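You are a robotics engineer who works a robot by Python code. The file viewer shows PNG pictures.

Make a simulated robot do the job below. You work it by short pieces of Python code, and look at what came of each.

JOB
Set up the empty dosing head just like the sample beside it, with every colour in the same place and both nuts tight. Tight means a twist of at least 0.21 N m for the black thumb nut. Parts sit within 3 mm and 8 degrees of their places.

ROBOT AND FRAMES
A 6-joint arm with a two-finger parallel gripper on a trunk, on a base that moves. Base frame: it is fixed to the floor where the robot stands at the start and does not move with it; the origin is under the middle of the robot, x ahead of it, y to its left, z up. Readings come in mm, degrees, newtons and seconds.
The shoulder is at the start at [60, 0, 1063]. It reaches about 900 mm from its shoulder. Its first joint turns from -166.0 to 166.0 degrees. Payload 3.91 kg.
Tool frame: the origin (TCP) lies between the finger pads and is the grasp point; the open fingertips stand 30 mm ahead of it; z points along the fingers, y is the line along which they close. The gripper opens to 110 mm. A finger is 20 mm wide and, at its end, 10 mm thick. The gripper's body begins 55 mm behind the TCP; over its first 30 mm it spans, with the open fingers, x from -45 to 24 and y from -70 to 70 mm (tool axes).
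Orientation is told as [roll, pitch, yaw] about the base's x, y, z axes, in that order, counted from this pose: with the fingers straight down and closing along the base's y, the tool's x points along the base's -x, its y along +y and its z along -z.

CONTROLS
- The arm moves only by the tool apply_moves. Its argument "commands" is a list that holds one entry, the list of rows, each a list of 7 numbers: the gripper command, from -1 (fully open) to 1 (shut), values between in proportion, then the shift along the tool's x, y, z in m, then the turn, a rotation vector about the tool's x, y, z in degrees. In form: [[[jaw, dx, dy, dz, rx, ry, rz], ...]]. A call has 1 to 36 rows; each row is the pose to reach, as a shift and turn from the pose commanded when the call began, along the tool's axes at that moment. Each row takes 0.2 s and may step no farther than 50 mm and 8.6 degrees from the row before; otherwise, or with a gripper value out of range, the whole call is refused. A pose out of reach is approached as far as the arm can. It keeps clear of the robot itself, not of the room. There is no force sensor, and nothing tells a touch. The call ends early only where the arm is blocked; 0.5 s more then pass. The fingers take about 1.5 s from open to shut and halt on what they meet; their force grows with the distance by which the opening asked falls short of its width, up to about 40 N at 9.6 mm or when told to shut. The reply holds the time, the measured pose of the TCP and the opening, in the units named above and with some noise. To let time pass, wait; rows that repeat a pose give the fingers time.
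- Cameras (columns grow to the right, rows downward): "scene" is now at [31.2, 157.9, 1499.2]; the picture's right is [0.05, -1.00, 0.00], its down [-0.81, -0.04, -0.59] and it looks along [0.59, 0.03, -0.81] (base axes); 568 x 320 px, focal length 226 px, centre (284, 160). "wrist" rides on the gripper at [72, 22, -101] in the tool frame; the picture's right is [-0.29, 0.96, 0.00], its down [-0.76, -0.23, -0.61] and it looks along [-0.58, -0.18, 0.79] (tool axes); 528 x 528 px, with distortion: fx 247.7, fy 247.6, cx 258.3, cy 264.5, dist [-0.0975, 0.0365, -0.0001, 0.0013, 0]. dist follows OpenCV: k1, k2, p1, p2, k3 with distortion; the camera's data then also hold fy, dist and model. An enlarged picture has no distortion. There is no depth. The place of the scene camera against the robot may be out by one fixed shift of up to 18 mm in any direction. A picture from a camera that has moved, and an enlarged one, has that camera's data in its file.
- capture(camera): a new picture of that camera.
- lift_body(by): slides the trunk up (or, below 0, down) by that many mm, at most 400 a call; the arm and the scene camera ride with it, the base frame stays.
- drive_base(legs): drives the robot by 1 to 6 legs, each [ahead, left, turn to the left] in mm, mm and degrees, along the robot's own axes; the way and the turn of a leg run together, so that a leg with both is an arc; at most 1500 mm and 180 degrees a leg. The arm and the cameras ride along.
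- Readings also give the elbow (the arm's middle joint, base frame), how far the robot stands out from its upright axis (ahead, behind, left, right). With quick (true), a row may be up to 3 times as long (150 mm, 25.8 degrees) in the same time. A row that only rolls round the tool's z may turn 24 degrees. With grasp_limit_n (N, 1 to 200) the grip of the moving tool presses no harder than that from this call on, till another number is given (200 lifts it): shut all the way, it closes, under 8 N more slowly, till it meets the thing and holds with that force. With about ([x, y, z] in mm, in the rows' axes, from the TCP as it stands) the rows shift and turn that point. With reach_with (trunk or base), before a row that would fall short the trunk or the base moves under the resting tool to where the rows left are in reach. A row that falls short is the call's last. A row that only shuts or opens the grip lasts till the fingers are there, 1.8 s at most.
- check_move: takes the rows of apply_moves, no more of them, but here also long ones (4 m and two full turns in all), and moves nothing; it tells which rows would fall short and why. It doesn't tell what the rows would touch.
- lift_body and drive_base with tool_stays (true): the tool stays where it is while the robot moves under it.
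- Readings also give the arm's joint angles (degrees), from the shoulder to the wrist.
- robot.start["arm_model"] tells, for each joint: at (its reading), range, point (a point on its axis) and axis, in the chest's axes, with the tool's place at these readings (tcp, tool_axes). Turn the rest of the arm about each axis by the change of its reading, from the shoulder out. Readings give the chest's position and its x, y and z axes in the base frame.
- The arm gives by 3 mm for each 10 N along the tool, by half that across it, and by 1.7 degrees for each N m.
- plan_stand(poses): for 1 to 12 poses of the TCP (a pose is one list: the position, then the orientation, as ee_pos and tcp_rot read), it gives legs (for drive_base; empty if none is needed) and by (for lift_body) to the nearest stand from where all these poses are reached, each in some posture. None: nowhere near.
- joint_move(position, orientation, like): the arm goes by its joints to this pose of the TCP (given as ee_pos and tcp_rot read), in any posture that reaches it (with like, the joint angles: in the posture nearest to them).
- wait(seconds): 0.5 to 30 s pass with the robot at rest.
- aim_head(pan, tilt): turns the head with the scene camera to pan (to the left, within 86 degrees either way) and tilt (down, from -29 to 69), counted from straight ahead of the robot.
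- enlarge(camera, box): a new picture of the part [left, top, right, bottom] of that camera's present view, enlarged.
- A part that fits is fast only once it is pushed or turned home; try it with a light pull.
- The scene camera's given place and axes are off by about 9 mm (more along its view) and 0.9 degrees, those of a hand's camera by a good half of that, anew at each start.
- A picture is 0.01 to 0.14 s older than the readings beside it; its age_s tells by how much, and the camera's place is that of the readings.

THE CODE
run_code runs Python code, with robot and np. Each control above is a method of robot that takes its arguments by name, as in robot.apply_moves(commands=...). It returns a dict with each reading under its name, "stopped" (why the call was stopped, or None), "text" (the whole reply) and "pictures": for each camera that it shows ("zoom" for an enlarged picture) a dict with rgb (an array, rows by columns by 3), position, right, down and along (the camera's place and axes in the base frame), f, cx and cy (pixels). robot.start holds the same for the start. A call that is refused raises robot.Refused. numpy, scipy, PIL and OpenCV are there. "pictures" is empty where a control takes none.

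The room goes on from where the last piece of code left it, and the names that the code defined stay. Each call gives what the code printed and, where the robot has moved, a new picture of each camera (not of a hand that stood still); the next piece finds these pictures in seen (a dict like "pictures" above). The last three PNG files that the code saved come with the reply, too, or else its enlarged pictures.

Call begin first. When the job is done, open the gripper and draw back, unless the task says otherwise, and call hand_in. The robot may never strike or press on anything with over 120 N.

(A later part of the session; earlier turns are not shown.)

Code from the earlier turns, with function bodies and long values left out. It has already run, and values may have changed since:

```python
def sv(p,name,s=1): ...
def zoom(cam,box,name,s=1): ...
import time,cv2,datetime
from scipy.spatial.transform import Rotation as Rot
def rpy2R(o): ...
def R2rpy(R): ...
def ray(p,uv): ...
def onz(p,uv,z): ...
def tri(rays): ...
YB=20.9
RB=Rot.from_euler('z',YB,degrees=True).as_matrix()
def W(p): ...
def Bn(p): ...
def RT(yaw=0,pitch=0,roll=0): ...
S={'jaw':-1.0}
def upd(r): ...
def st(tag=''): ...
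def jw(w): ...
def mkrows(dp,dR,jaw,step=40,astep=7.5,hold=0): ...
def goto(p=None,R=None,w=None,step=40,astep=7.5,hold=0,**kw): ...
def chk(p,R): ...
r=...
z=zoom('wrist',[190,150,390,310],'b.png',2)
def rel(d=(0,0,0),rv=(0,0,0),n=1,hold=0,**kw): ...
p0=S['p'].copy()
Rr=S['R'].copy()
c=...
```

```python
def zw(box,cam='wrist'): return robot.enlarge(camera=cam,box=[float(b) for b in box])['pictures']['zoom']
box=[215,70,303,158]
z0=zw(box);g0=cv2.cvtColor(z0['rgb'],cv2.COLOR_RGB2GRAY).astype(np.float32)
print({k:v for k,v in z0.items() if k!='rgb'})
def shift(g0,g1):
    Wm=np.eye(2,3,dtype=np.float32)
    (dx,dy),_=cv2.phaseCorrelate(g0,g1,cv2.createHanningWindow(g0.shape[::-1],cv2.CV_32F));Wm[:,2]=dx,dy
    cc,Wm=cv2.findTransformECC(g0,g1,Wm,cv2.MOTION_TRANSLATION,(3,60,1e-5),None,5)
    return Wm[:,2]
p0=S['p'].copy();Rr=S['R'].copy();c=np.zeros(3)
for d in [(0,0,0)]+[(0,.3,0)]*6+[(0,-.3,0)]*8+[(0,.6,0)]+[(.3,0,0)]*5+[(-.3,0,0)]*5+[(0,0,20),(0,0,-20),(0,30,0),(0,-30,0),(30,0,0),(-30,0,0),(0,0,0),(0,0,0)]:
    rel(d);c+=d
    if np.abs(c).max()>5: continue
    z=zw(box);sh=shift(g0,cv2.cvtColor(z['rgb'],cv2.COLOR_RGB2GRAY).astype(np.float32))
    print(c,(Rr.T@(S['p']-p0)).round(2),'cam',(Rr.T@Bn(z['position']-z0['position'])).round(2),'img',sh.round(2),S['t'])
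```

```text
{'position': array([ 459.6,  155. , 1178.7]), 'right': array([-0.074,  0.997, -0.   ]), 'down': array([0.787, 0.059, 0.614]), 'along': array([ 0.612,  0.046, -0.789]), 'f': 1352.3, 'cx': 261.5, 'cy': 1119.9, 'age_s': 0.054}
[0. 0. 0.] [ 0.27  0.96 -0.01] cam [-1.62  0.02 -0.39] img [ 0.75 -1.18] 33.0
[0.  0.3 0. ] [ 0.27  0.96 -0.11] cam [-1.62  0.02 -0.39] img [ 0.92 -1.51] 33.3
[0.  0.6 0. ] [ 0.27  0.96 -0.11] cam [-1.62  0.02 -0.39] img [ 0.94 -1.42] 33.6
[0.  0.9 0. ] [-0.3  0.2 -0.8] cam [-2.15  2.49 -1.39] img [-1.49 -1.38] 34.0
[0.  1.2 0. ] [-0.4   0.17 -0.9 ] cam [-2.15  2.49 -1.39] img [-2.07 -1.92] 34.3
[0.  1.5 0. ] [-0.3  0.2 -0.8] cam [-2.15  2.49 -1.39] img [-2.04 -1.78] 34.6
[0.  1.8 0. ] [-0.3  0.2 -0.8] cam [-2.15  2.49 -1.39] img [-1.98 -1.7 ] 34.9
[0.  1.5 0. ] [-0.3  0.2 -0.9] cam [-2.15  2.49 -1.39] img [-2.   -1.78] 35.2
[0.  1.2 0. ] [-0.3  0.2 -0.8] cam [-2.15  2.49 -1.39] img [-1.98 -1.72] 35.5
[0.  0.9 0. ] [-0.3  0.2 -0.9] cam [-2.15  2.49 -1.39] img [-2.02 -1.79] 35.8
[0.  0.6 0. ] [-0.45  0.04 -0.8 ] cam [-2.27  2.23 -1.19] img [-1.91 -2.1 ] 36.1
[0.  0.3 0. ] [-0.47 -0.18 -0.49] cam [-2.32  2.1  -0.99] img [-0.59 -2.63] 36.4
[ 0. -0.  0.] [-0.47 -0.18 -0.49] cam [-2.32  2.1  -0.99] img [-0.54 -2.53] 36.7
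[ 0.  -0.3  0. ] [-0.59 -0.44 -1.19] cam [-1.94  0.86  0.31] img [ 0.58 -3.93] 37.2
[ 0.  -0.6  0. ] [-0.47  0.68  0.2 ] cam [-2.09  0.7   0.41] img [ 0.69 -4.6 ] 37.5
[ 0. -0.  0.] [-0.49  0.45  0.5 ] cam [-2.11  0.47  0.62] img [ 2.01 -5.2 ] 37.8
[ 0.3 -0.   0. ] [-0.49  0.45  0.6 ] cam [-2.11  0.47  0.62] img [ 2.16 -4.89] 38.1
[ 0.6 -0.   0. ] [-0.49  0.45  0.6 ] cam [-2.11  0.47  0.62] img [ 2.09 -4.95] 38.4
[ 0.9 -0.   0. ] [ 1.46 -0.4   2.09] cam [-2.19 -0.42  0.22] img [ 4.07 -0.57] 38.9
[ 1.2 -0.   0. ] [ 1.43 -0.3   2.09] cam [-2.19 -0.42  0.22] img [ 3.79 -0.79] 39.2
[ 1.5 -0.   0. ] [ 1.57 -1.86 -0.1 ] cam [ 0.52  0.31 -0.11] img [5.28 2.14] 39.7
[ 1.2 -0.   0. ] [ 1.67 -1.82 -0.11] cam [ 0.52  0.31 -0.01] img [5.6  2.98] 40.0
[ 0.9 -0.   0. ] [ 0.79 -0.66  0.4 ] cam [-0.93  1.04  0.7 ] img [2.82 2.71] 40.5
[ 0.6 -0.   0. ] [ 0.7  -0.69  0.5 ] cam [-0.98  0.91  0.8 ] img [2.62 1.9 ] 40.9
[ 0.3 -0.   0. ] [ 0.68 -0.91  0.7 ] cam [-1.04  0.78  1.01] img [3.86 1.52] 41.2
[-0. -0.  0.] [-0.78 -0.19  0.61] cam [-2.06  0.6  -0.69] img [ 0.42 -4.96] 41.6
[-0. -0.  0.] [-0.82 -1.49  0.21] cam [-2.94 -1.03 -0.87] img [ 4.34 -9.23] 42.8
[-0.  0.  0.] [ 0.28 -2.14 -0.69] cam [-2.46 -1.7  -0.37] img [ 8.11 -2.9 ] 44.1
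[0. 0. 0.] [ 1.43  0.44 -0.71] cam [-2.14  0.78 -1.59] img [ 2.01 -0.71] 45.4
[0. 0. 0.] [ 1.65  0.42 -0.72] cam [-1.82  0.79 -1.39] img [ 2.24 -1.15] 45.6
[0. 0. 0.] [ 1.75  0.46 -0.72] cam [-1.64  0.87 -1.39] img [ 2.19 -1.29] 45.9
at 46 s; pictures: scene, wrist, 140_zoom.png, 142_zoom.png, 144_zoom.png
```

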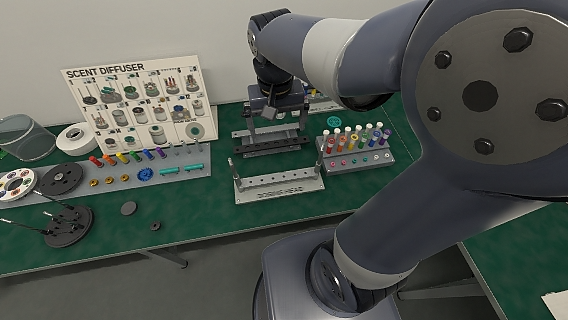

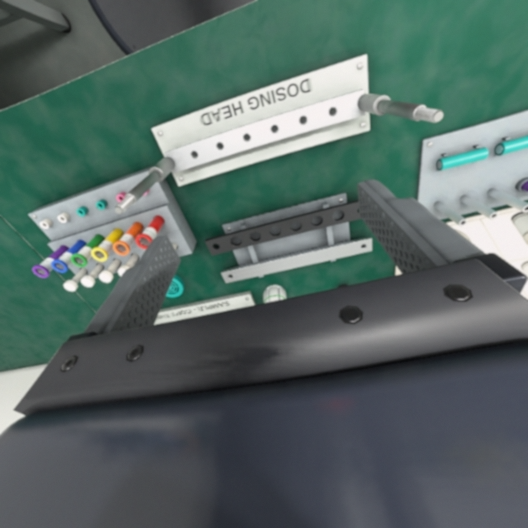

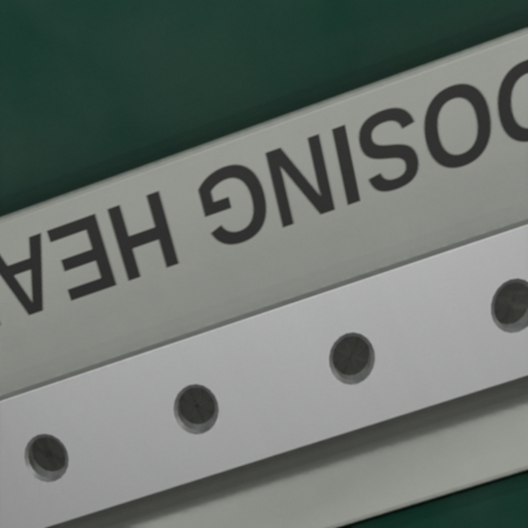

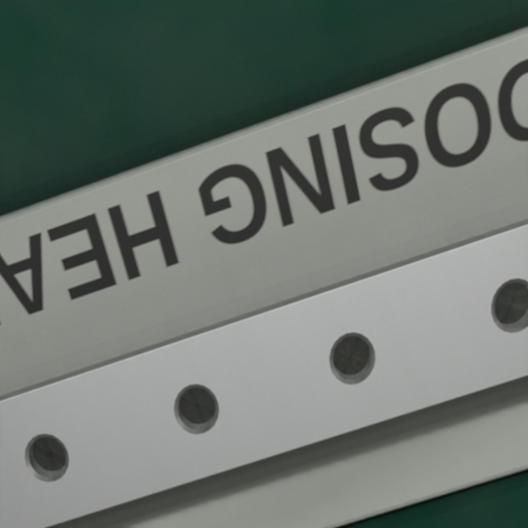

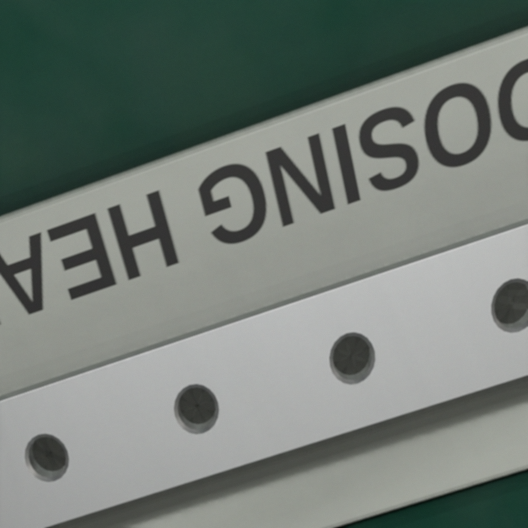

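```python
import pickle,os
os.makedirs('dat',exist_ok=True)
def sync(p,R,like=None):
    kw={} if like is None else {'like':like}
    r=robot.joint_move(position=[float(x) for x in W(p)],orientation=[float(x) for x in R2rpy(RB@R)],**kw);upd(r)
    S['c']=np.array(p,float);S['Rc']=R.copy();return r
LOG=[]
def path(poses,step=40,astep=7.5,hold=0,**kw):
    """poses: list of (p,R) way points from the commanded pose; returns last reply"""
    seq=[];p0,Ra=S['c'],S['Rc']
    for p,R in poses:
        p=p0 if p is None else np.array(p,float);R=Ra if R is None else R
        rv=Rot.from_matrix(Ra.T@R).as_rotvec(degrees=True)
        n=int(max(1,np.ceil(np.linalg.norm(p-p0)/step-1e-9),np.ceil(np.linalg.norm(rv)/astep-1e-9)))
        for k in range(1,n+1): seq.append((p0+(p-p0)*k/n,Ra@Rot.from_rotvec(rv*k/n,degrees=True).as_matrix()))
        p0,Ra=p,R
    seq+=[seq[-1]]*hold
    while seq:
        part=[]
        for p,R in seq[:36]:
            if np.linalg.norm(Rot.from_matrix(S['Rc'].T@R).as_rotvec(degrees=True))>170: break
            part.append((p,R))
        seq=seq[len(part):]
        rows=[[float(S['jaw']),*map(float,S['Rc'].T@(p-S['c'])/1000),*map(float,Rot.from_matrix(S['Rc'].T@R).as_rotvec(degrees=True))] for p,R in part]
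        r=upd(robot.apply_moves(commands=[rows],**kw))
        S['c'],S['Rc']=part[-1][0].copy(),part[-1][1].copy()
        LOG.append((S['c'].copy(),S['Rc'].copy(),S['p'].copy(),S['R'].copy()))
        if r.get('stopped'):
            print(r['text']);S['c']=S['p'].copy();S['Rc']=S['R'].copy()
            raise RuntimeError('move stopped: '+str(r['stopped']))
    return r
def mv(p=None,R=None,w=None,**kw):
    if w is not None: S['jaw']=jw(w)
    return path([(p,R)],**kw)
def err(): return (S['p']-S['c']).round(2),Rot.from_matrix(S['R']@S['Rc'].T).as_rotvec(degrees=True).round(2)
def st(tag=''): print(tag,'cmd',S['c'].round(2),R2rpy(S['Rc']).round(2),'err',*err(),'w',S['w'],'q',S['q'],'t',S['t'])
def cam_b(z):
    return Bn(z['position']),RB.T@np.array([z['right'],z['down'],z['along']]).T
FB=800.;CB=(900.,950.);SZ=(1800,1250)
def big(rows=(0,150,290),cols=(0,130,260,352),sz=176):
    can=np.zeros((SZ[1],SZ[0],3),np.float32);wt=np.zeros((SZ[1],SZ[0]),np.float32)
    for y in rows:
        for x in cols:
            if y>=290 and x>=260: continue
            z=zw([x,y,x+sz,y+sz]);k=FB/z['f']
            M=np.array([[k,0,CB[0]-k*z['cx']],[0,k,CB[1]-k*z['cy']]])
            h=np.minimum(np.arange(528),np.arange(528)[::-1]).astype(np.float32);m=np.minimum(np.outer(h,h),1e4)
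            mm=cv2.warpAffine(m,M,SZ);can+=cv2.warpAffine(z['rgb'].astype(np.float32),M,SZ,flags=cv2.INTER_CUBIC)*mm[...,None];wt+=mm
    img=np.clip(can/np.maximum(wt,1e-6)[...,None],0,255).astype(np.uint8)
    C,Rc=cam_b(z)
    return dict(img=img,C=C,Rc=Rc,c=S['c'].copy(),Rcmd=S['Rc'].copy(),p=S['p'].copy(),R=S['R'].copy(),f=FB,cx=CB[0],cy=CB[1],q=S['q'])
r=sync([600,-40,1060],RT(0));st()
t0=time.time();V=[big()];print(time.time()-t0)
sv(V[0]['img'],'a.png')
```

```text
cmd [ 600.  -40. 1060.] [0. 0. 0.] err [0.27 0.67 0.9 ] [-0.1  0.1  0.4] w 110.0 q [-13.6, 17.2, 0.0, 94.9, -0.1, 68.0, 13.6] t 46.9
10.663202285766602
at 47 s; pictures: scene, wrist, a.png
```

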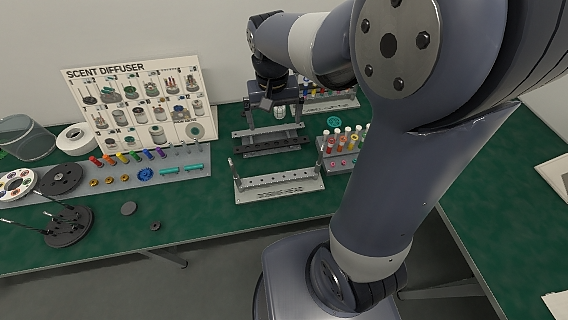

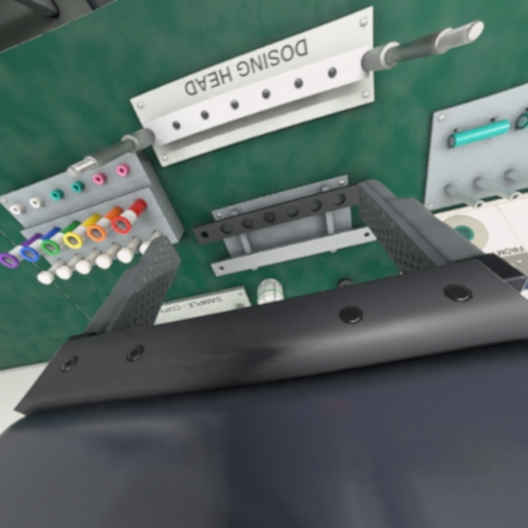

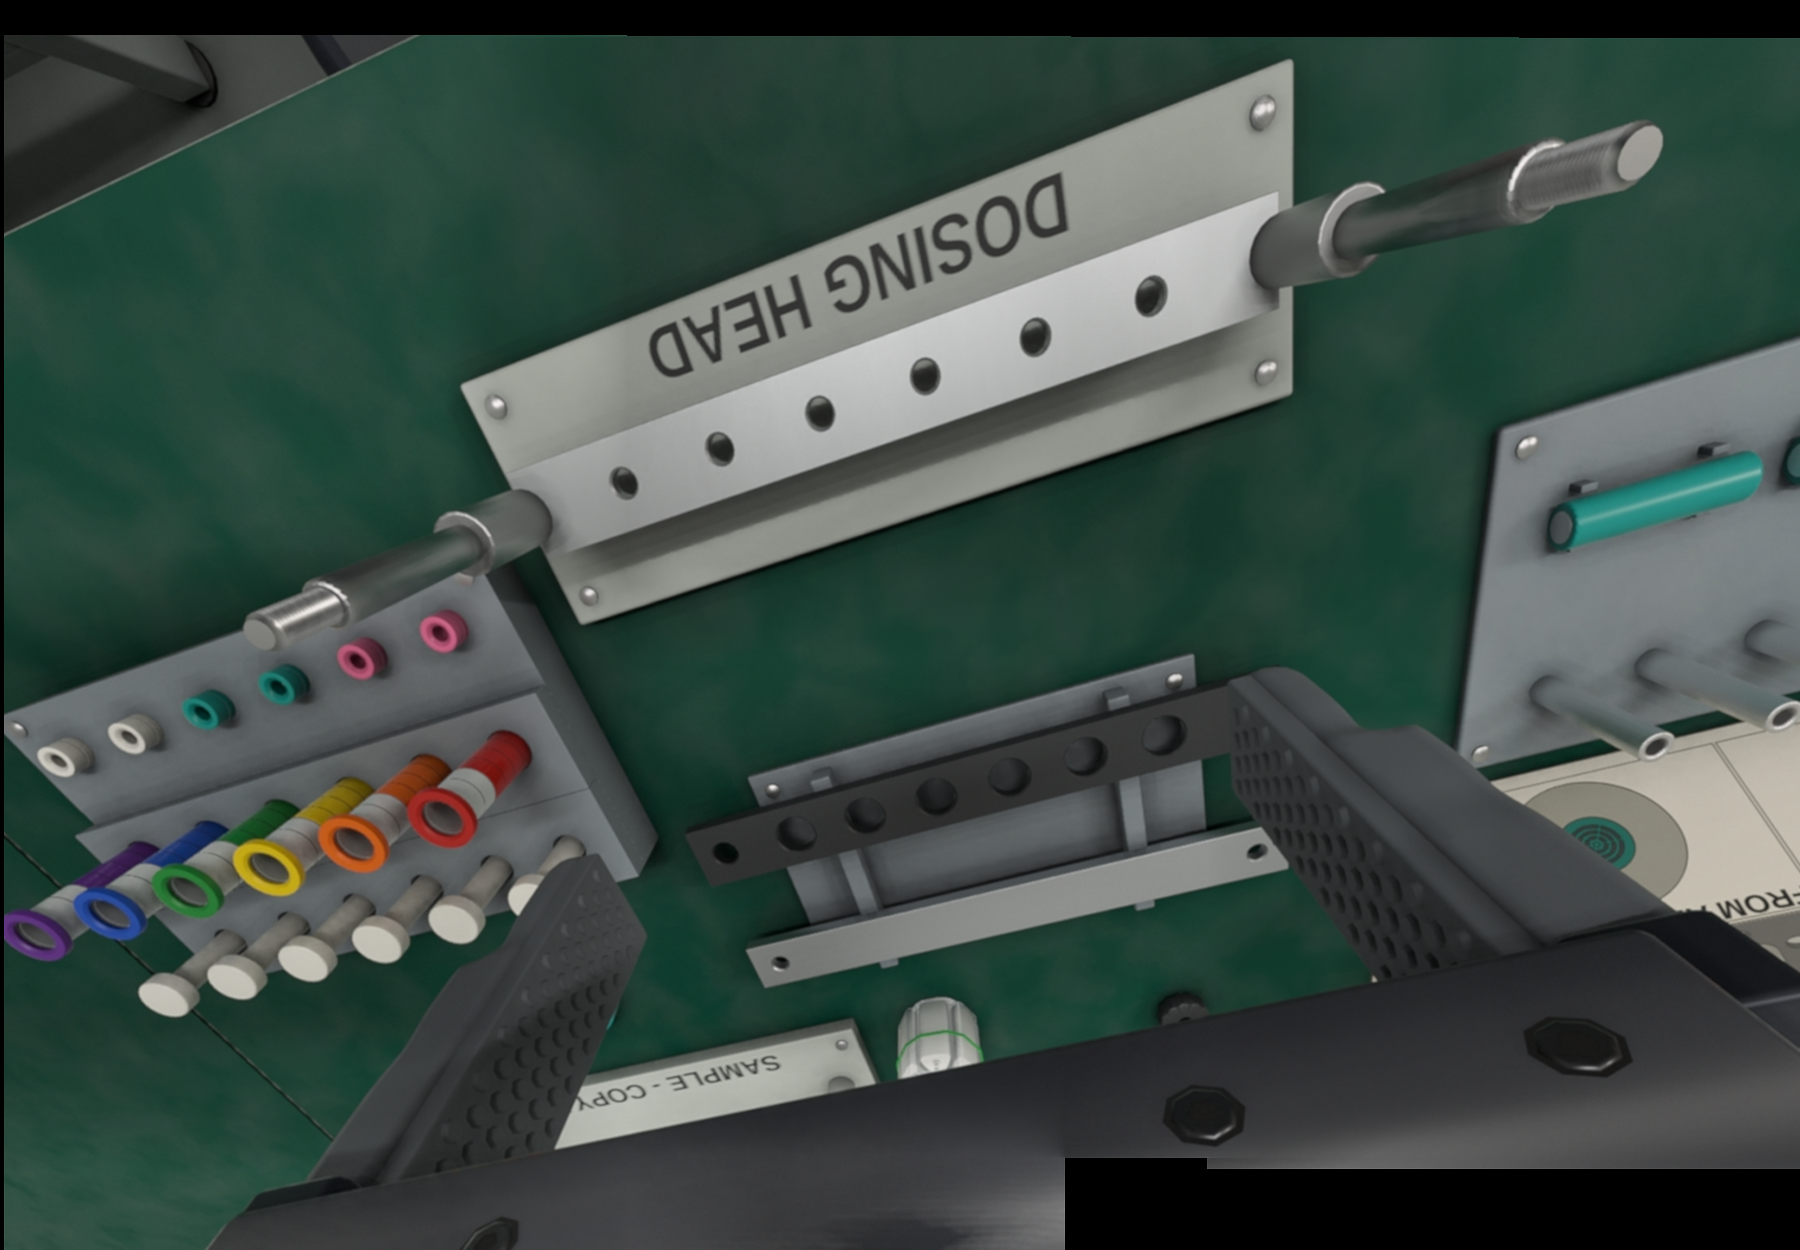

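```python
def rayv(v,uv):
    d=v['Rc']@np.array([(uv[0]-v['cx'])/v['f'],(uv[1]-v['cy'])/v['f'],1]);return v['C'],d/np.linalg.norm(d)
def rayS(p,uv):
    o,d=ray(p,uv);return Bn(o),Bn(d)
sc=seen['scene']
print(tri([rayv(V[0],(1640,152)),rayS(sc,(229.5,158.5))]))
print(tri([rayv(V[0],(1292,60)),rayS(sc,(235.5,203))]))
mv([560,-200,1060],RT(0));V.append(big());st()
sv(V[-1]['img'],'a.png')
```

```text
(array([538.096,  96.143, 986.919]), [0.8643224448318865, 0.8643224448317847])
(array([495.279, 119.289, 785.709]), [1.0630857512003233, 1.063085751200272])
 cmd [ 560. -200. 1060.] [0. 0. 0.] err [ 0.08 -0.07 -1.5 ] [-0.1 -0.   0.4] w 110.0 q [12.4, 10.9, 0.0, 102.7, 0.0, 66.3, -12.4] t 48.5
at 49 s; pictures: scene, wrist, a.png
```

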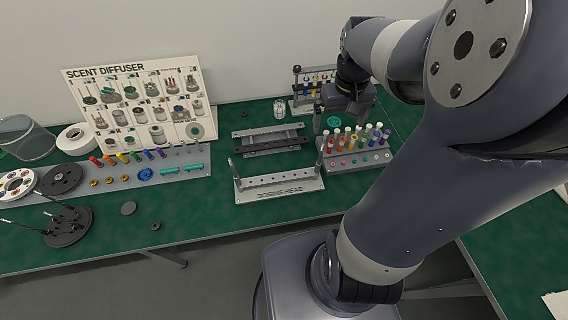

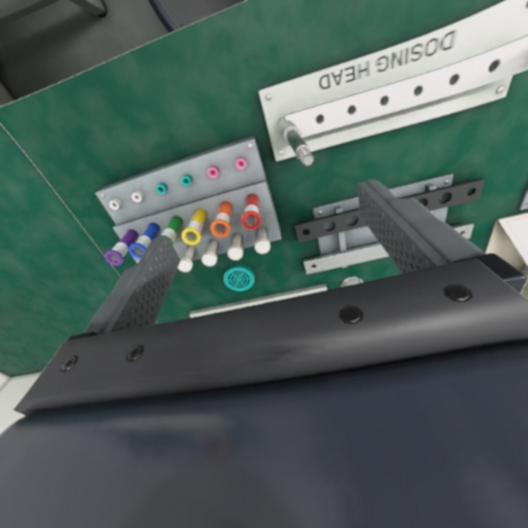

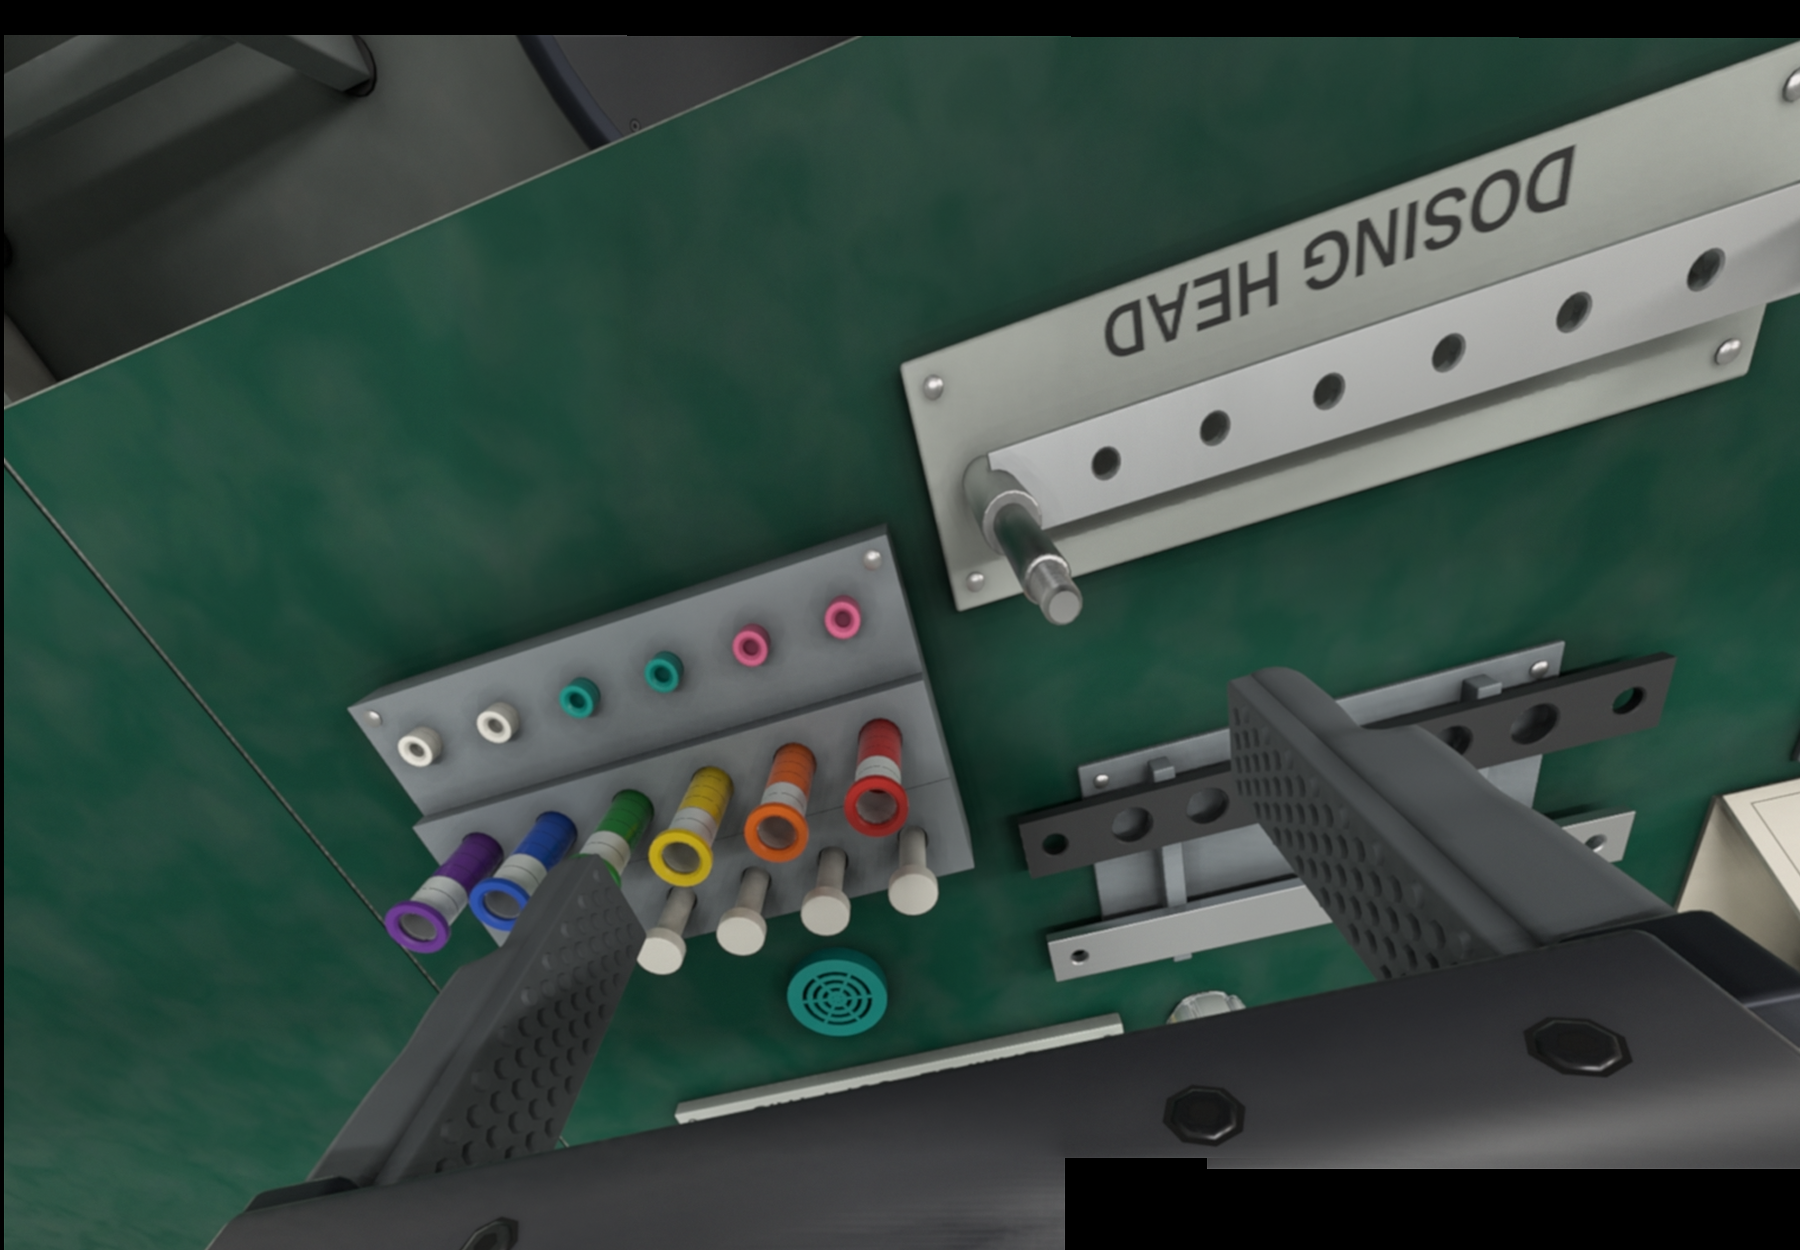

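```python
views=[([620,-330,1050],RT(0)),([640,-330,1050],RT(-45)),([640,-240,1050],RT(-90)),([540,-20,1055],RT(-90)),([720,0,1050],RT(-90)),([520,-60,1060],RT(-150)),([560,-40,1070],RT(0,20)),([500,-40,1060],RT(0,-20)),([560,-80,1055],RT(90)),([720,-80,1050],RT(90)),([660,-340,1050],RT(90)),([600,-150,1070],RT(140)),([720,-30,1050],RT(0))]
for p,R in views:
    if np.linalg.norm(Rot.from_matrix(S['Rc'].T@R).as_rotvec(degrees=True))>140:
        mv(None,RT(R2rpy(S['Rc'])[2]/2))
    mv(p,R,hold=2);V.append(big());st(len(V)-1)
pickle.dump(V,open('dat/V.pkl','wb'))
def sheet(ims,name,cols=3,w=600):
    ims=[cv2.resize(i,(w,int(i.shape[0]*w/i.shape[1])),interpolation=cv2.INTER_AREA) for i in ims]
    while len(ims)%cols: ims.append(ims[0]*0)
    sv(np.vstack([np.hstack(ims[i:i+cols]) for i in range(0,len(ims),cols)]),name)
sheet([v['img'] for v in V],'a.png')
```

```text
2 cmd [ 620. -330. 1050.] [0. 0. 0.] err [-0.76 -1.63 -0.4 ] [-0.1 -0.   0.4] w 110.0 q [27.6, 26.0, 0.0, 85.0, -0.1, 69.0, -27.5] t 50.5
3 cmd [ 640. -330. 1050.] [  0.   0. -45.] err [1.86 0.44 1.  ] [-0.14  0.   -0.  ] w 110.0 q [26.2, 28.4, 0.0, 81.3, -0.2, 70.2, 19.1] t 52.2
4 cmd [ 640. -240. 1050.] [  0.   0. -90.] err [0.53 1.4  0.7 ] [0.2 0.1 0. ] w 110.0 q [15.3, 24.0, 0.0, 87.7, 0.2, 68.4, 74.9] t 53.9
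5 cmd [ 540.  -20. 1055.] [  0.   0. -90.] err [0.5  4.14 0.7 ] [0.1 0.  0.1] w 110.0 q [-19.9, 9.9, 0.0, 104.4, 0.1, 65.7, 110.1] t 56.3
6 cmd [ 720.    0. 1050.] [  0.   0. -90.] err [ 0.    1.76 -1.5 ] [0.1 0.  0.1] w 110.0 q [-14.8, 36.0, 0.0, 69.8, 0.1, 74.2, 104.9] t 58.6
7 cmd [ 520.  -60. 1060.] [   0.    0. -150.] err [-2.3 -1.   0.7] [-0.26 -0.15  0.  ] w 110.0 q [-13.4, 4.4, 0.0, 109.1, -0.3, 66.4, 163.8] t 61.4
8 cmd [ 560.  -40. 1070.] [-0. 20. -0.] err [1.09 0.11 1.  ] [0.09 0.1  0.07] w 110.0 q [-12.4, 21.4, 0.0, 89.7, 4.4, 88.5, 11.7] t 66.5
9 cmd [ 500.  -40. 1060.] [  0. -20.  -0.] err [ 0.9   1.15 -0.4 ] [ 0.19 -0.1   0.27] w 110.0 q [-24.3, -7.1, 0.0, 122.0, -11.0, 47.1, 30.7] t 68.2
10 cmd [ 560.  -80. 1055.] [ 0.  0. 90.] err [-0.19  0.03  1.1 ] [-0.1 -0.1  0. ] w 110.0 q [-8.4, 10.6, 0.0, 103.7, -0.2, 65.6, -81.3] t 71.3
11 cmd [ 720.  -80. 1050.] [ 0.  0. 90.] err [-0.09 -0.62 -0.3 ] [-0.1 -0.2 -0.2] w 110.0 q [-5.6, 33.5, 0.0, 73.5, -0.2, 72.8, -84.0] t 73.5
12 cmd [ 660. -340. 1050.] [ 0.  0. 90.] err [-2.59 -0.42 -0.4 ] [-0.  -0.1 -0.2] w 110.0 q [26.6, 31.2, 0.0, 77.1, 0.0, 71.5, -116.2] t 75.6
13 cmd [ 600. -150. 1070.] [  0.   0. 140.] err [ 0.3  -0.24  0.1 ] [-0.06 -0.08 -0.1 ] w 110.0 q [3.4, 14.7, 0.0, 96.1, 0.0, 69.1, -143.0] t 78.0
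14 cmd [ 720.  -30. 1050.] [-0.  0.  0.] err [-0.98  0.03 -0.1 ] [ 0.1  0.1 -0.1] w 110.0 q [-11.3, 34.8, 0.0, 71.7, 0.3, 73.6, 11.5] t 82.3
at 82 s; pictures: scene, wrist
```

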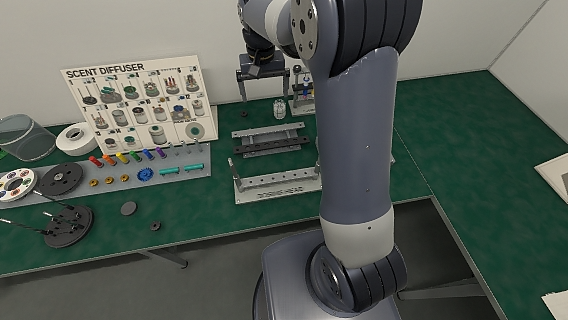

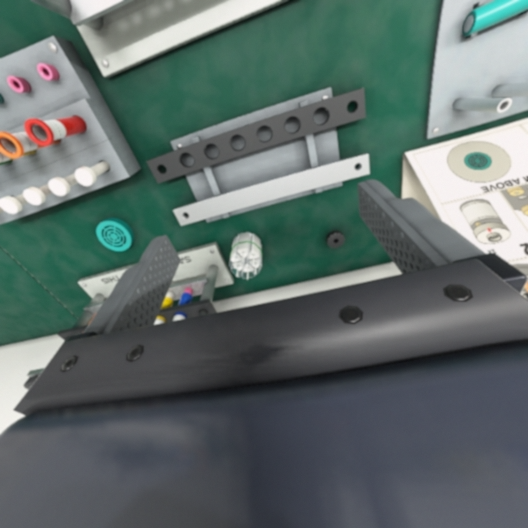

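View /workdir/runs/start0/a.png

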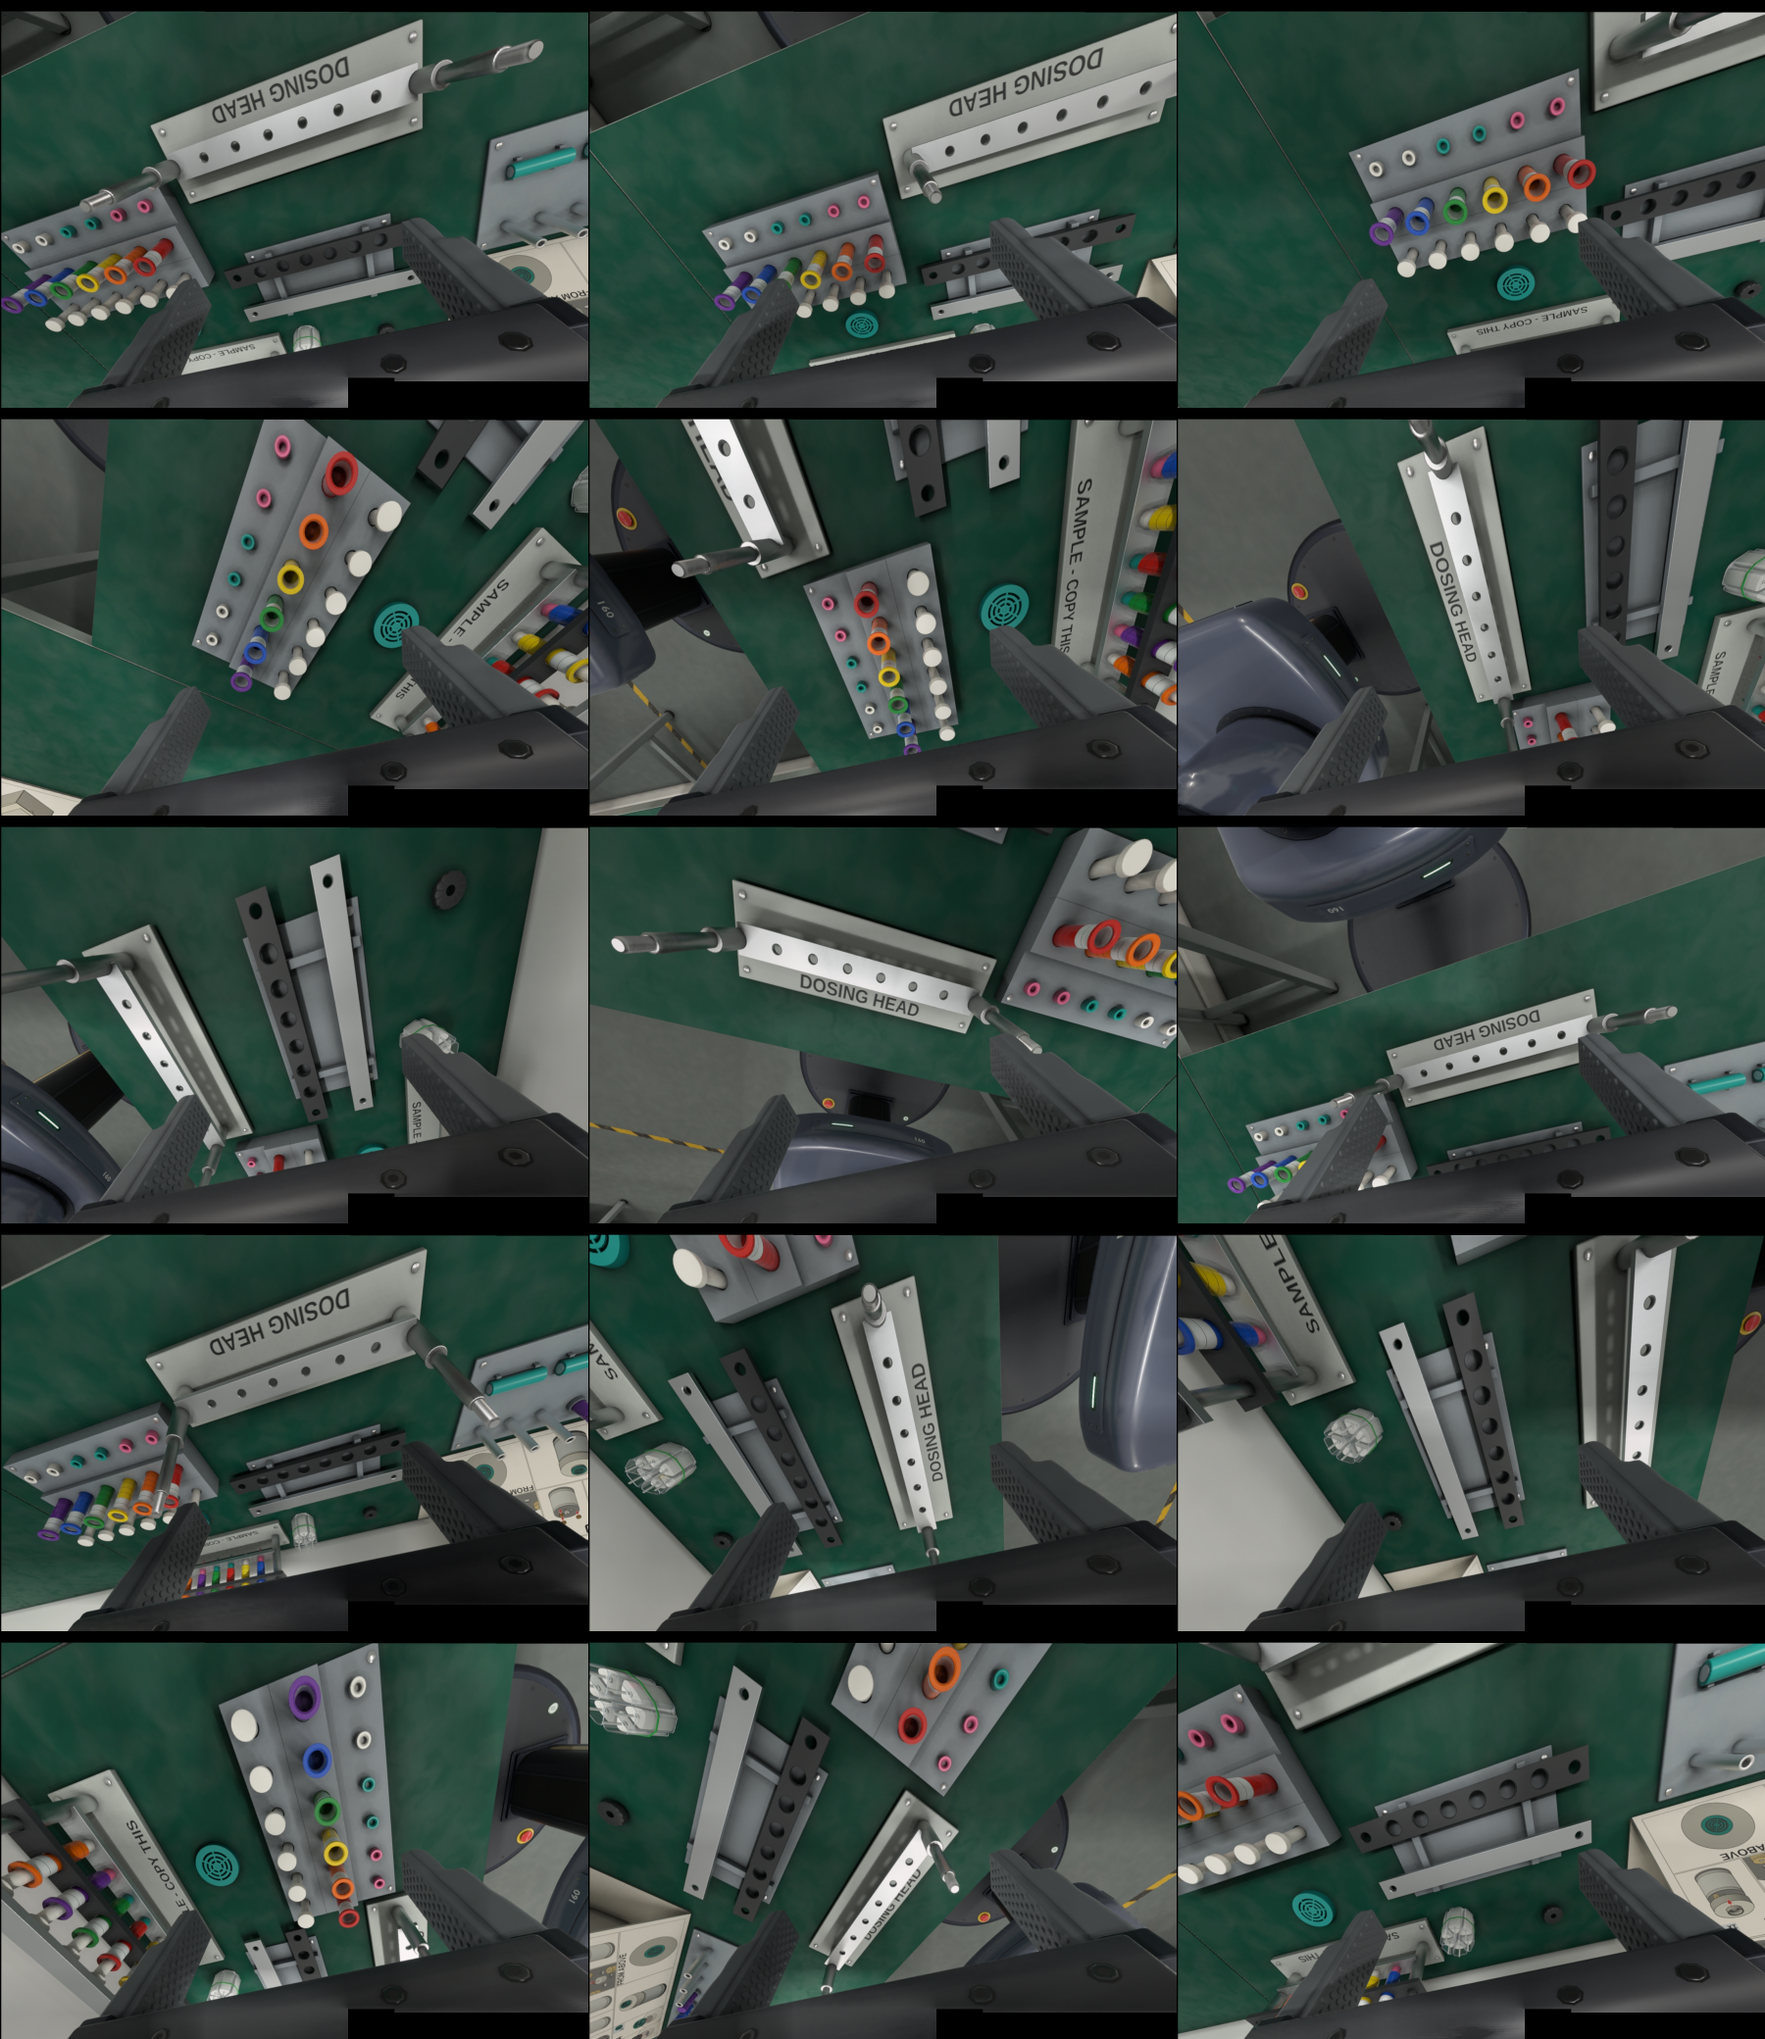

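```python
from scipy.optimize import least_squares
from scipy import sparse,ndimage
P0={'h0':[(1151,295),(1706,269)],'h1':[(1035,336),(1574,311)],'h2':[(925,375),(1448,352)],'h3':[(820,413),(1328,390)],'h4':[(720,448),(1214,427)],'h5':[(624,482),(1106,462)],
'bFR':[(461,384),(902,365)],'bBR':[(582,625),(958,610)],'bBL':[(1292,393),(1747,373)],'postR':[(260,633),(1063,606)],
't0':[(441,632),(843,620)],'t5':[(58,761),(417,750)],'red':[(440,815),(876,806)],'purple':[(36,935),(417,927)],'pl1':[(455,921),(825,914)],'kR':[(726,852),(1055,843)],'k0':[(1163,735),(1534,723)],'sR':[(780,962),(1079,956)],'sL':[(1257,851),(1596,842)]}
for k,(a,b) in P0.items(): print(k,*tri([rayv(V[0],a),rayv(V[1],b)]))
def proj(v,X):
    X=np.asarray(X,float);q=(X-v['C'])@v['Rc']
    return np.stack([v['cx']+v['f']*q[...,0]/q[...,2],v['cy']+v['f']*q[...,1]/q[...,2]],-1)
GM=np.zeros((SZ[1],SZ[0]),np.uint8)
cv2.fillPoly(GM,[np.array([(0,45),(1800,45),(1800,930),(1690,900),(1425,715),(1365,715),(1290,655),(1218,675),(1220,790),(1365,975),(570,1135),(658,935),(600,840),(450,955),(295,1175),(0,1250)],np.int32)],255)
def ortho(v,z,u0,u1,v0,v1,s=3,img=None):
    # picture: right = -v, up = +u
    A=np.array([[0,-1/s,u1],[-1/s,0,v1],[0,0,z]],float);A[:,2]-=v['C']
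    H=np.array([[v['f'],0,v['cx']],[0,v['f'],v['cy']],[0,0,1]])@v['Rc'].T@A
    sz=(int((v1-v0)*s),int((u1-u0)*s))
    return cv2.warpPerspective(v['img'] if img is None else img,H,sz,flags=cv2.INTER_LINEAR|cv2.WARP_INVERSE_MAP),H
o,H=ortho(V[0],785,420,950,-480,200,2);o2,_=ortho(V[13],785,420,950,-480,200,2)
sv(np.vstack([o,o2]),'o1.png',0.8)
```

```text
h0 [540.713  57.711 841.215] [1.1794564180048683, 1.179456418005023]
h1 [540.384  21.579 841.104] [1.1100004857213481, 1.1100004857213552]
h2 [540.225 -14.452 840.69 ] [1.1746503675953504, 1.1746503675953326]
h3 [540.027 -50.623 840.19 ] [0.9896336026743899, 0.9896336026740958]
h4 [539.779 -86.739 839.901] [1.0898405396868054, 1.0898405396867692]
h5 [ 539.497 -122.816  840.445] [1.0713015738466771, 1.0713015738465428]
bFR [ 494.834 -182.309  790.816] [1.2500715374545248, 1.250071537454421]
bBR [ 585.145 -183.499  790.827] [0.8399902235095801, 0.8399902235097689]
bBL [586.617 117.626 792.266] [1.1952113106990856, 1.1952113106990587]
postR [ 537.841 -160.988  988.068] [1.1001034898019242, 1.100103489801989]
t0 [ 567.585 -228.892  818.239] [1.5513910560444826, 1.5513910560446753]
t5 [ 566.214 -430.746  819.071] [1.1396369453818695, 1.1396369453819506]
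red [ 617.777 -228.802  887.354] [1.6951519311985366, 1.695151931198466]
purple [ 618.273 -432.304  884.797] [1.33643563233848, 1.3364356323383857]
pl1 [ 671.231 -269.932  868.054] [1.5430897415013607, 1.543089741501535]
kR [ 702.633 -163.614  806.511] [1.1252238861847033, 1.1252238861847053]
k0 [702.243  55.312 807.233] [1.0632965414335067, 1.0632965414333562]
sR [ 776.136 -163.247  808.059] [1.3823777857105337, 1.3823777857103405]
sL [777.654  95.032 808.058] [1.1598644120989787, 1.1598644120990214]
at 82 s; pictures: o1.png
```

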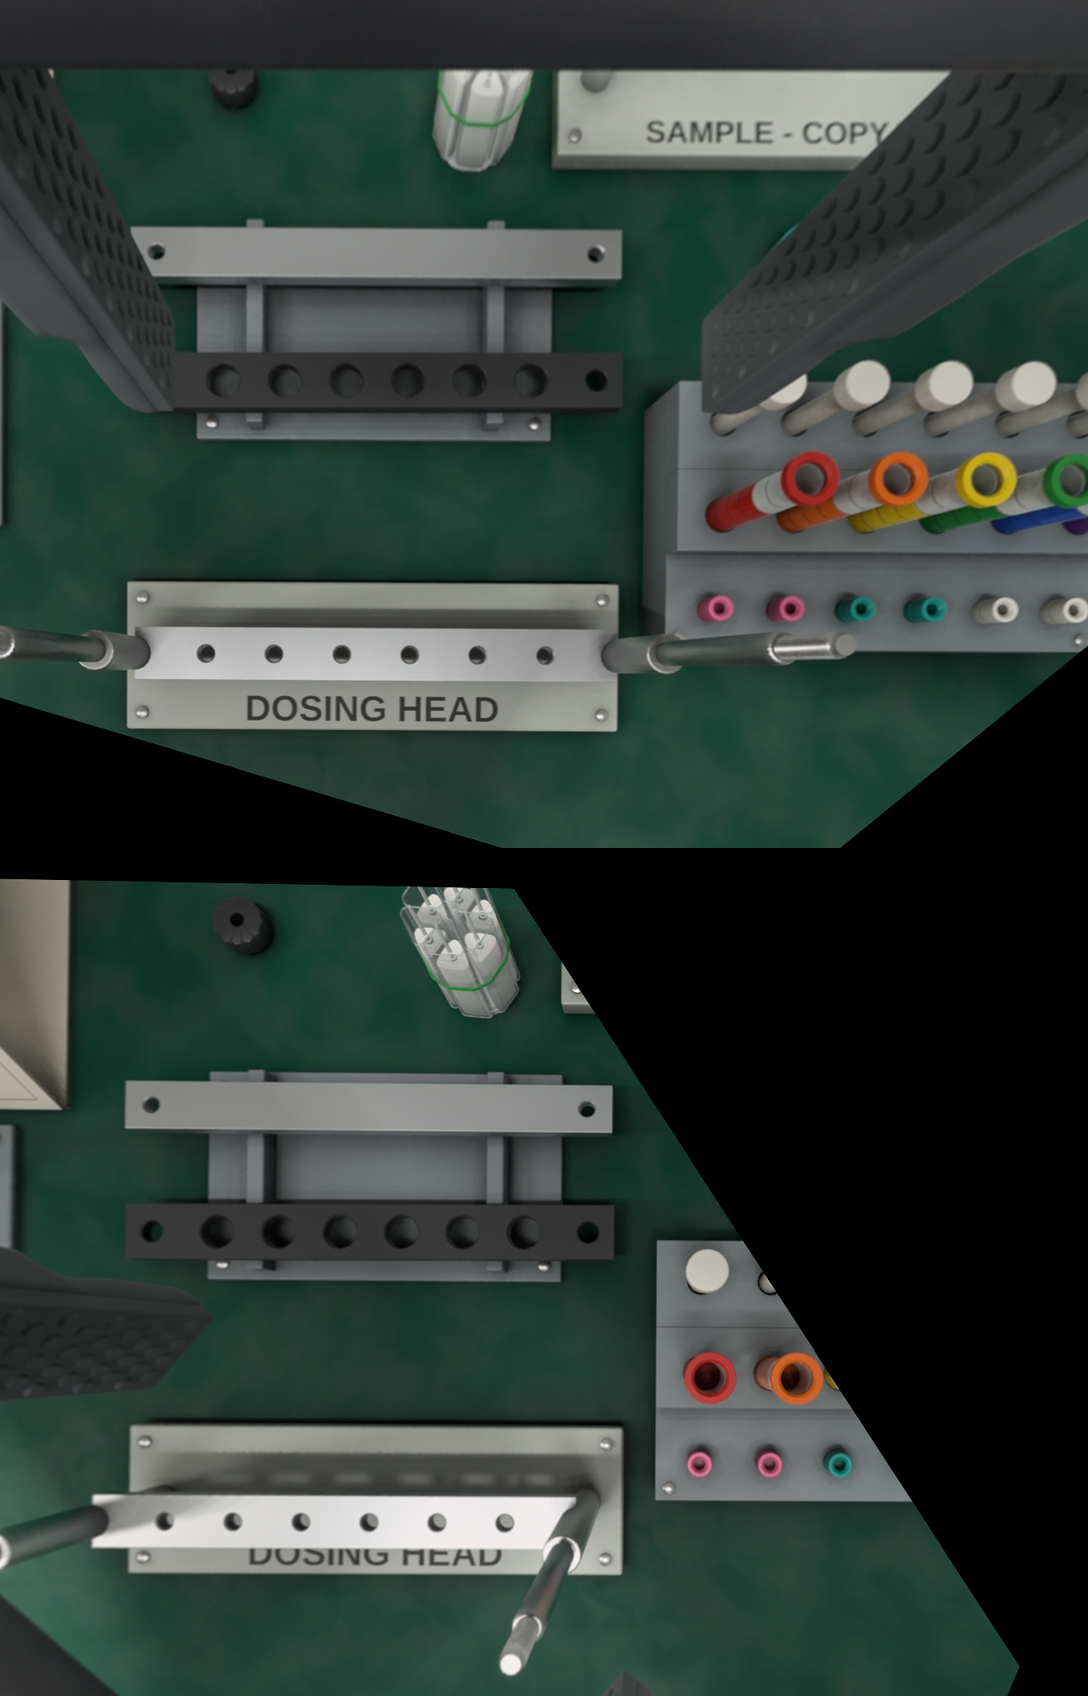

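```python
for k,(a,b) in {'lowFR':[(3,715),(348,708)],'upFL':[(543,693),(924,680)],'upFR':[(76,836),(413,828)],'upBL':[(638,877),(975,868)],'trayFR':[(749,777),(1079,767)],'trayFL':[(1194,654),(1563,642)]}.items(): print(k,*tri([rayv(V[0],a),rayv(V[1],b)]))
def prim_pts(kind,p):
    if kind=='c':
        N=24;a=np.arange(N)*2*np.pi/N;e=np.stack([np.cos(a),np.sin(a),0*a],1)
        return p[:3]+p[3]*e,np.stack([-e[:,1],e[:,0],0*a],1)
    if kind in('r','l'):
        c,s_=np.cos(p[5]/100),np.sin(p[5]/100);eu=np.array([c,s_,0]);ev=np.array([-s_,c,0])
        tv=np.linspace(-.93,.93,24)[:,None];tu=np.linspace(-.8,.8,8)[:,None]
        X=[p[:3]+sg*p[3]*eu+tv*p[4]*ev for sg in(-1,1)];T=[np.tile(ev,(24,1))]*2
        if kind=='r': X+=[p[:3]+sg*p[4]*ev+tu*p[3]*eu for sg in(-1,1)];T+=[np.tile(eu,(8,1))]*2
        return np.vstack(X),np.vstack(T)
def grad(v):
    if 'gx' not in v:
        im=cv2.GaussianBlur(np.sqrt(v['img'].astype(np.float32)+8)*16,(0,0),0.8)
        v['gx']=cv2.Sobel(im,cv2.CV_32F,1,0)/8;v['gy']=cv2.Sobel(im,cv2.CV_32F,0,1)/8
    return v['gx'],v['gy']
def resp(v,uv,nrm):
    gx,gy=grad(v);mx=uv[...,0].astype(np.float32);my=uv[...,1].astype(np.float32)
    a=cv2.remap(gx,mx,my,cv2.INTER_CUBIC);b=cv2.remap(gy,mx,my,cv2.INTER_CUBIC)
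    return np.linalg.norm(a*nrm[:,None,0,None]+b*nrm[:,None,1,None],axis=-1)
def pn(v,X,T):
    uv=proj(v,X);d=proj(v,X+T*0.1)-uv;d/=np.linalg.norm(d,axis=1)[:,None]
    m=v.get('mask',GM);ok=((X-v['C'])@v['Rc'][:,2]>20)&(uv[:,0]>12)&(uv[:,0]<m.shape[1]-12)&(uv[:,1]>12)&(uv[:,1]<m.shape[0]-12)
    ii=np.where(ok)[0];ok[ii]=m[uv[ii,1].astype(int),uv[ii,0].astype(int)]>0
    return uv,np.stack([d[:,1],-d[:,0]],1),ok
def edges(v,X,T,rad,thr=4):
    uv,nr,ok=pn(v,X,T);idx=np.where(ok)[0]
    if len(idx)==0: return idx,uv[idx],nr[idx],np.zeros(0)
    uv,nr=uv[idx],nr[idx];o=np.arange(-rad-1,rad+1.01,0.25)
    r=resp(v,uv[:,None]+o[None,:,None]*nr[:,None],nr)
    pk=np.zeros_like(r,bool);pk[:,1:-1]=(r[:,1:-1]>=r[:,:-2])&(r[:,1:-1]>r[:,2:])
    sc=np.where(pk,np.sqrt(r)*np.exp(-0.5*(o/rad)**2),0);k=sc.argmax(1);a=np.arange(len(k));k=np.clip(k,1,len(o)-2)
    y0,y1,y2=r[a,k-1],r[a,k],r[a,k+1];off=o[k]+0.25*np.clip(0.5*(y0-y2)/np.minimum(y0-2*y1+y2,-1e-6),-1,1)
    g=(y1>thr)&(sc.max(1)>0)
    return idx[g],(uv+off[:,None]*nr)[g],nr[g],y1[g]
M={}
for i in range(6):
    M[f'h{i}']=['c',np.array([540.7-.24*i,57.7-36.1*i,840.6,4.6])]
    M[f't{i}']=['c',np.array([567.6-.27*i,-228.9-40.35*i,818.5,6.5])]
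    M[f'ti{i}']=['c',np.array([567.6-.27*i,-228.9-40.35*i,818.5,3.1])]
    M[f'b{i}']=['c',np.array([617.8+.1*i,-228.8-40.6*i,887.0-.4*i,12.5])]
    M[f'p{i}']=['c',np.array([671.2,-229.4-40.5*i,868,10.])]
    M[f'k{i}']=['c',np.array([702.2+.05*i,55.3-36.*i,807,9.5])]
M['kR']=['c',np.array([702.6,-163.6,807,6.5])];M['kL']=['c',np.array([702.2,94.4,807,6.5])]
M['sR']=['c',np.array([776.1,-163.2,808,5])];M['sL']=['c',np.array([777.6,95,808,5])]
M['base']=['r',np.array([540.5,-32.5,791.3,45.5,150.5,-.6])]
M['plate']=['l',np.array([540.1,-32.5,840.6,14,120,-.6])]
M['black']=['r',np.array([702.4,-34.5,807,16,145,0])]
M['top']=['r',np.array([776.9,-34.1,808,15,145,-.6])]
def draw(v,M,col=(255,0,255),img=None):
    im=v['img'].copy() if img is None else img
    for k,(kind,p) in M.items():
        X,T=prim_pts(kind,p);uv,nr,ok=pn(v,X,T)
        for q in uv[ok]: cv2.circle(im,(int(q[0]*16),int(q[1]*16)),20,col,-1,cv2.LINE_AA,4)
    return im
sv(draw(V[1],M),'o2.png')
```

```text
lowFR [ 544.54  -467.949  792.173] [2.0874099584116594, 2.087409958411564]
upFL [ 602.344 -204.222  814.352] [1.0594936735402505, 1.05949367354]
upFR [ 599.103 -457.501  819.1  ] [1.4760531270290351, 1.4760531270290187]
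upBL [ 694.942 -204.294  823.657] [1.0855165775180748, 1.0855165775178561]
trayFR [ 676.572 -143.519  784.072] [1.1410825455538747, 1.1410825455536637]
trayFL [678.932  77.861 782.54 ] [1.3299680088754429, 1.3299680088754469]
at 82 s; pictures: o2.png
```

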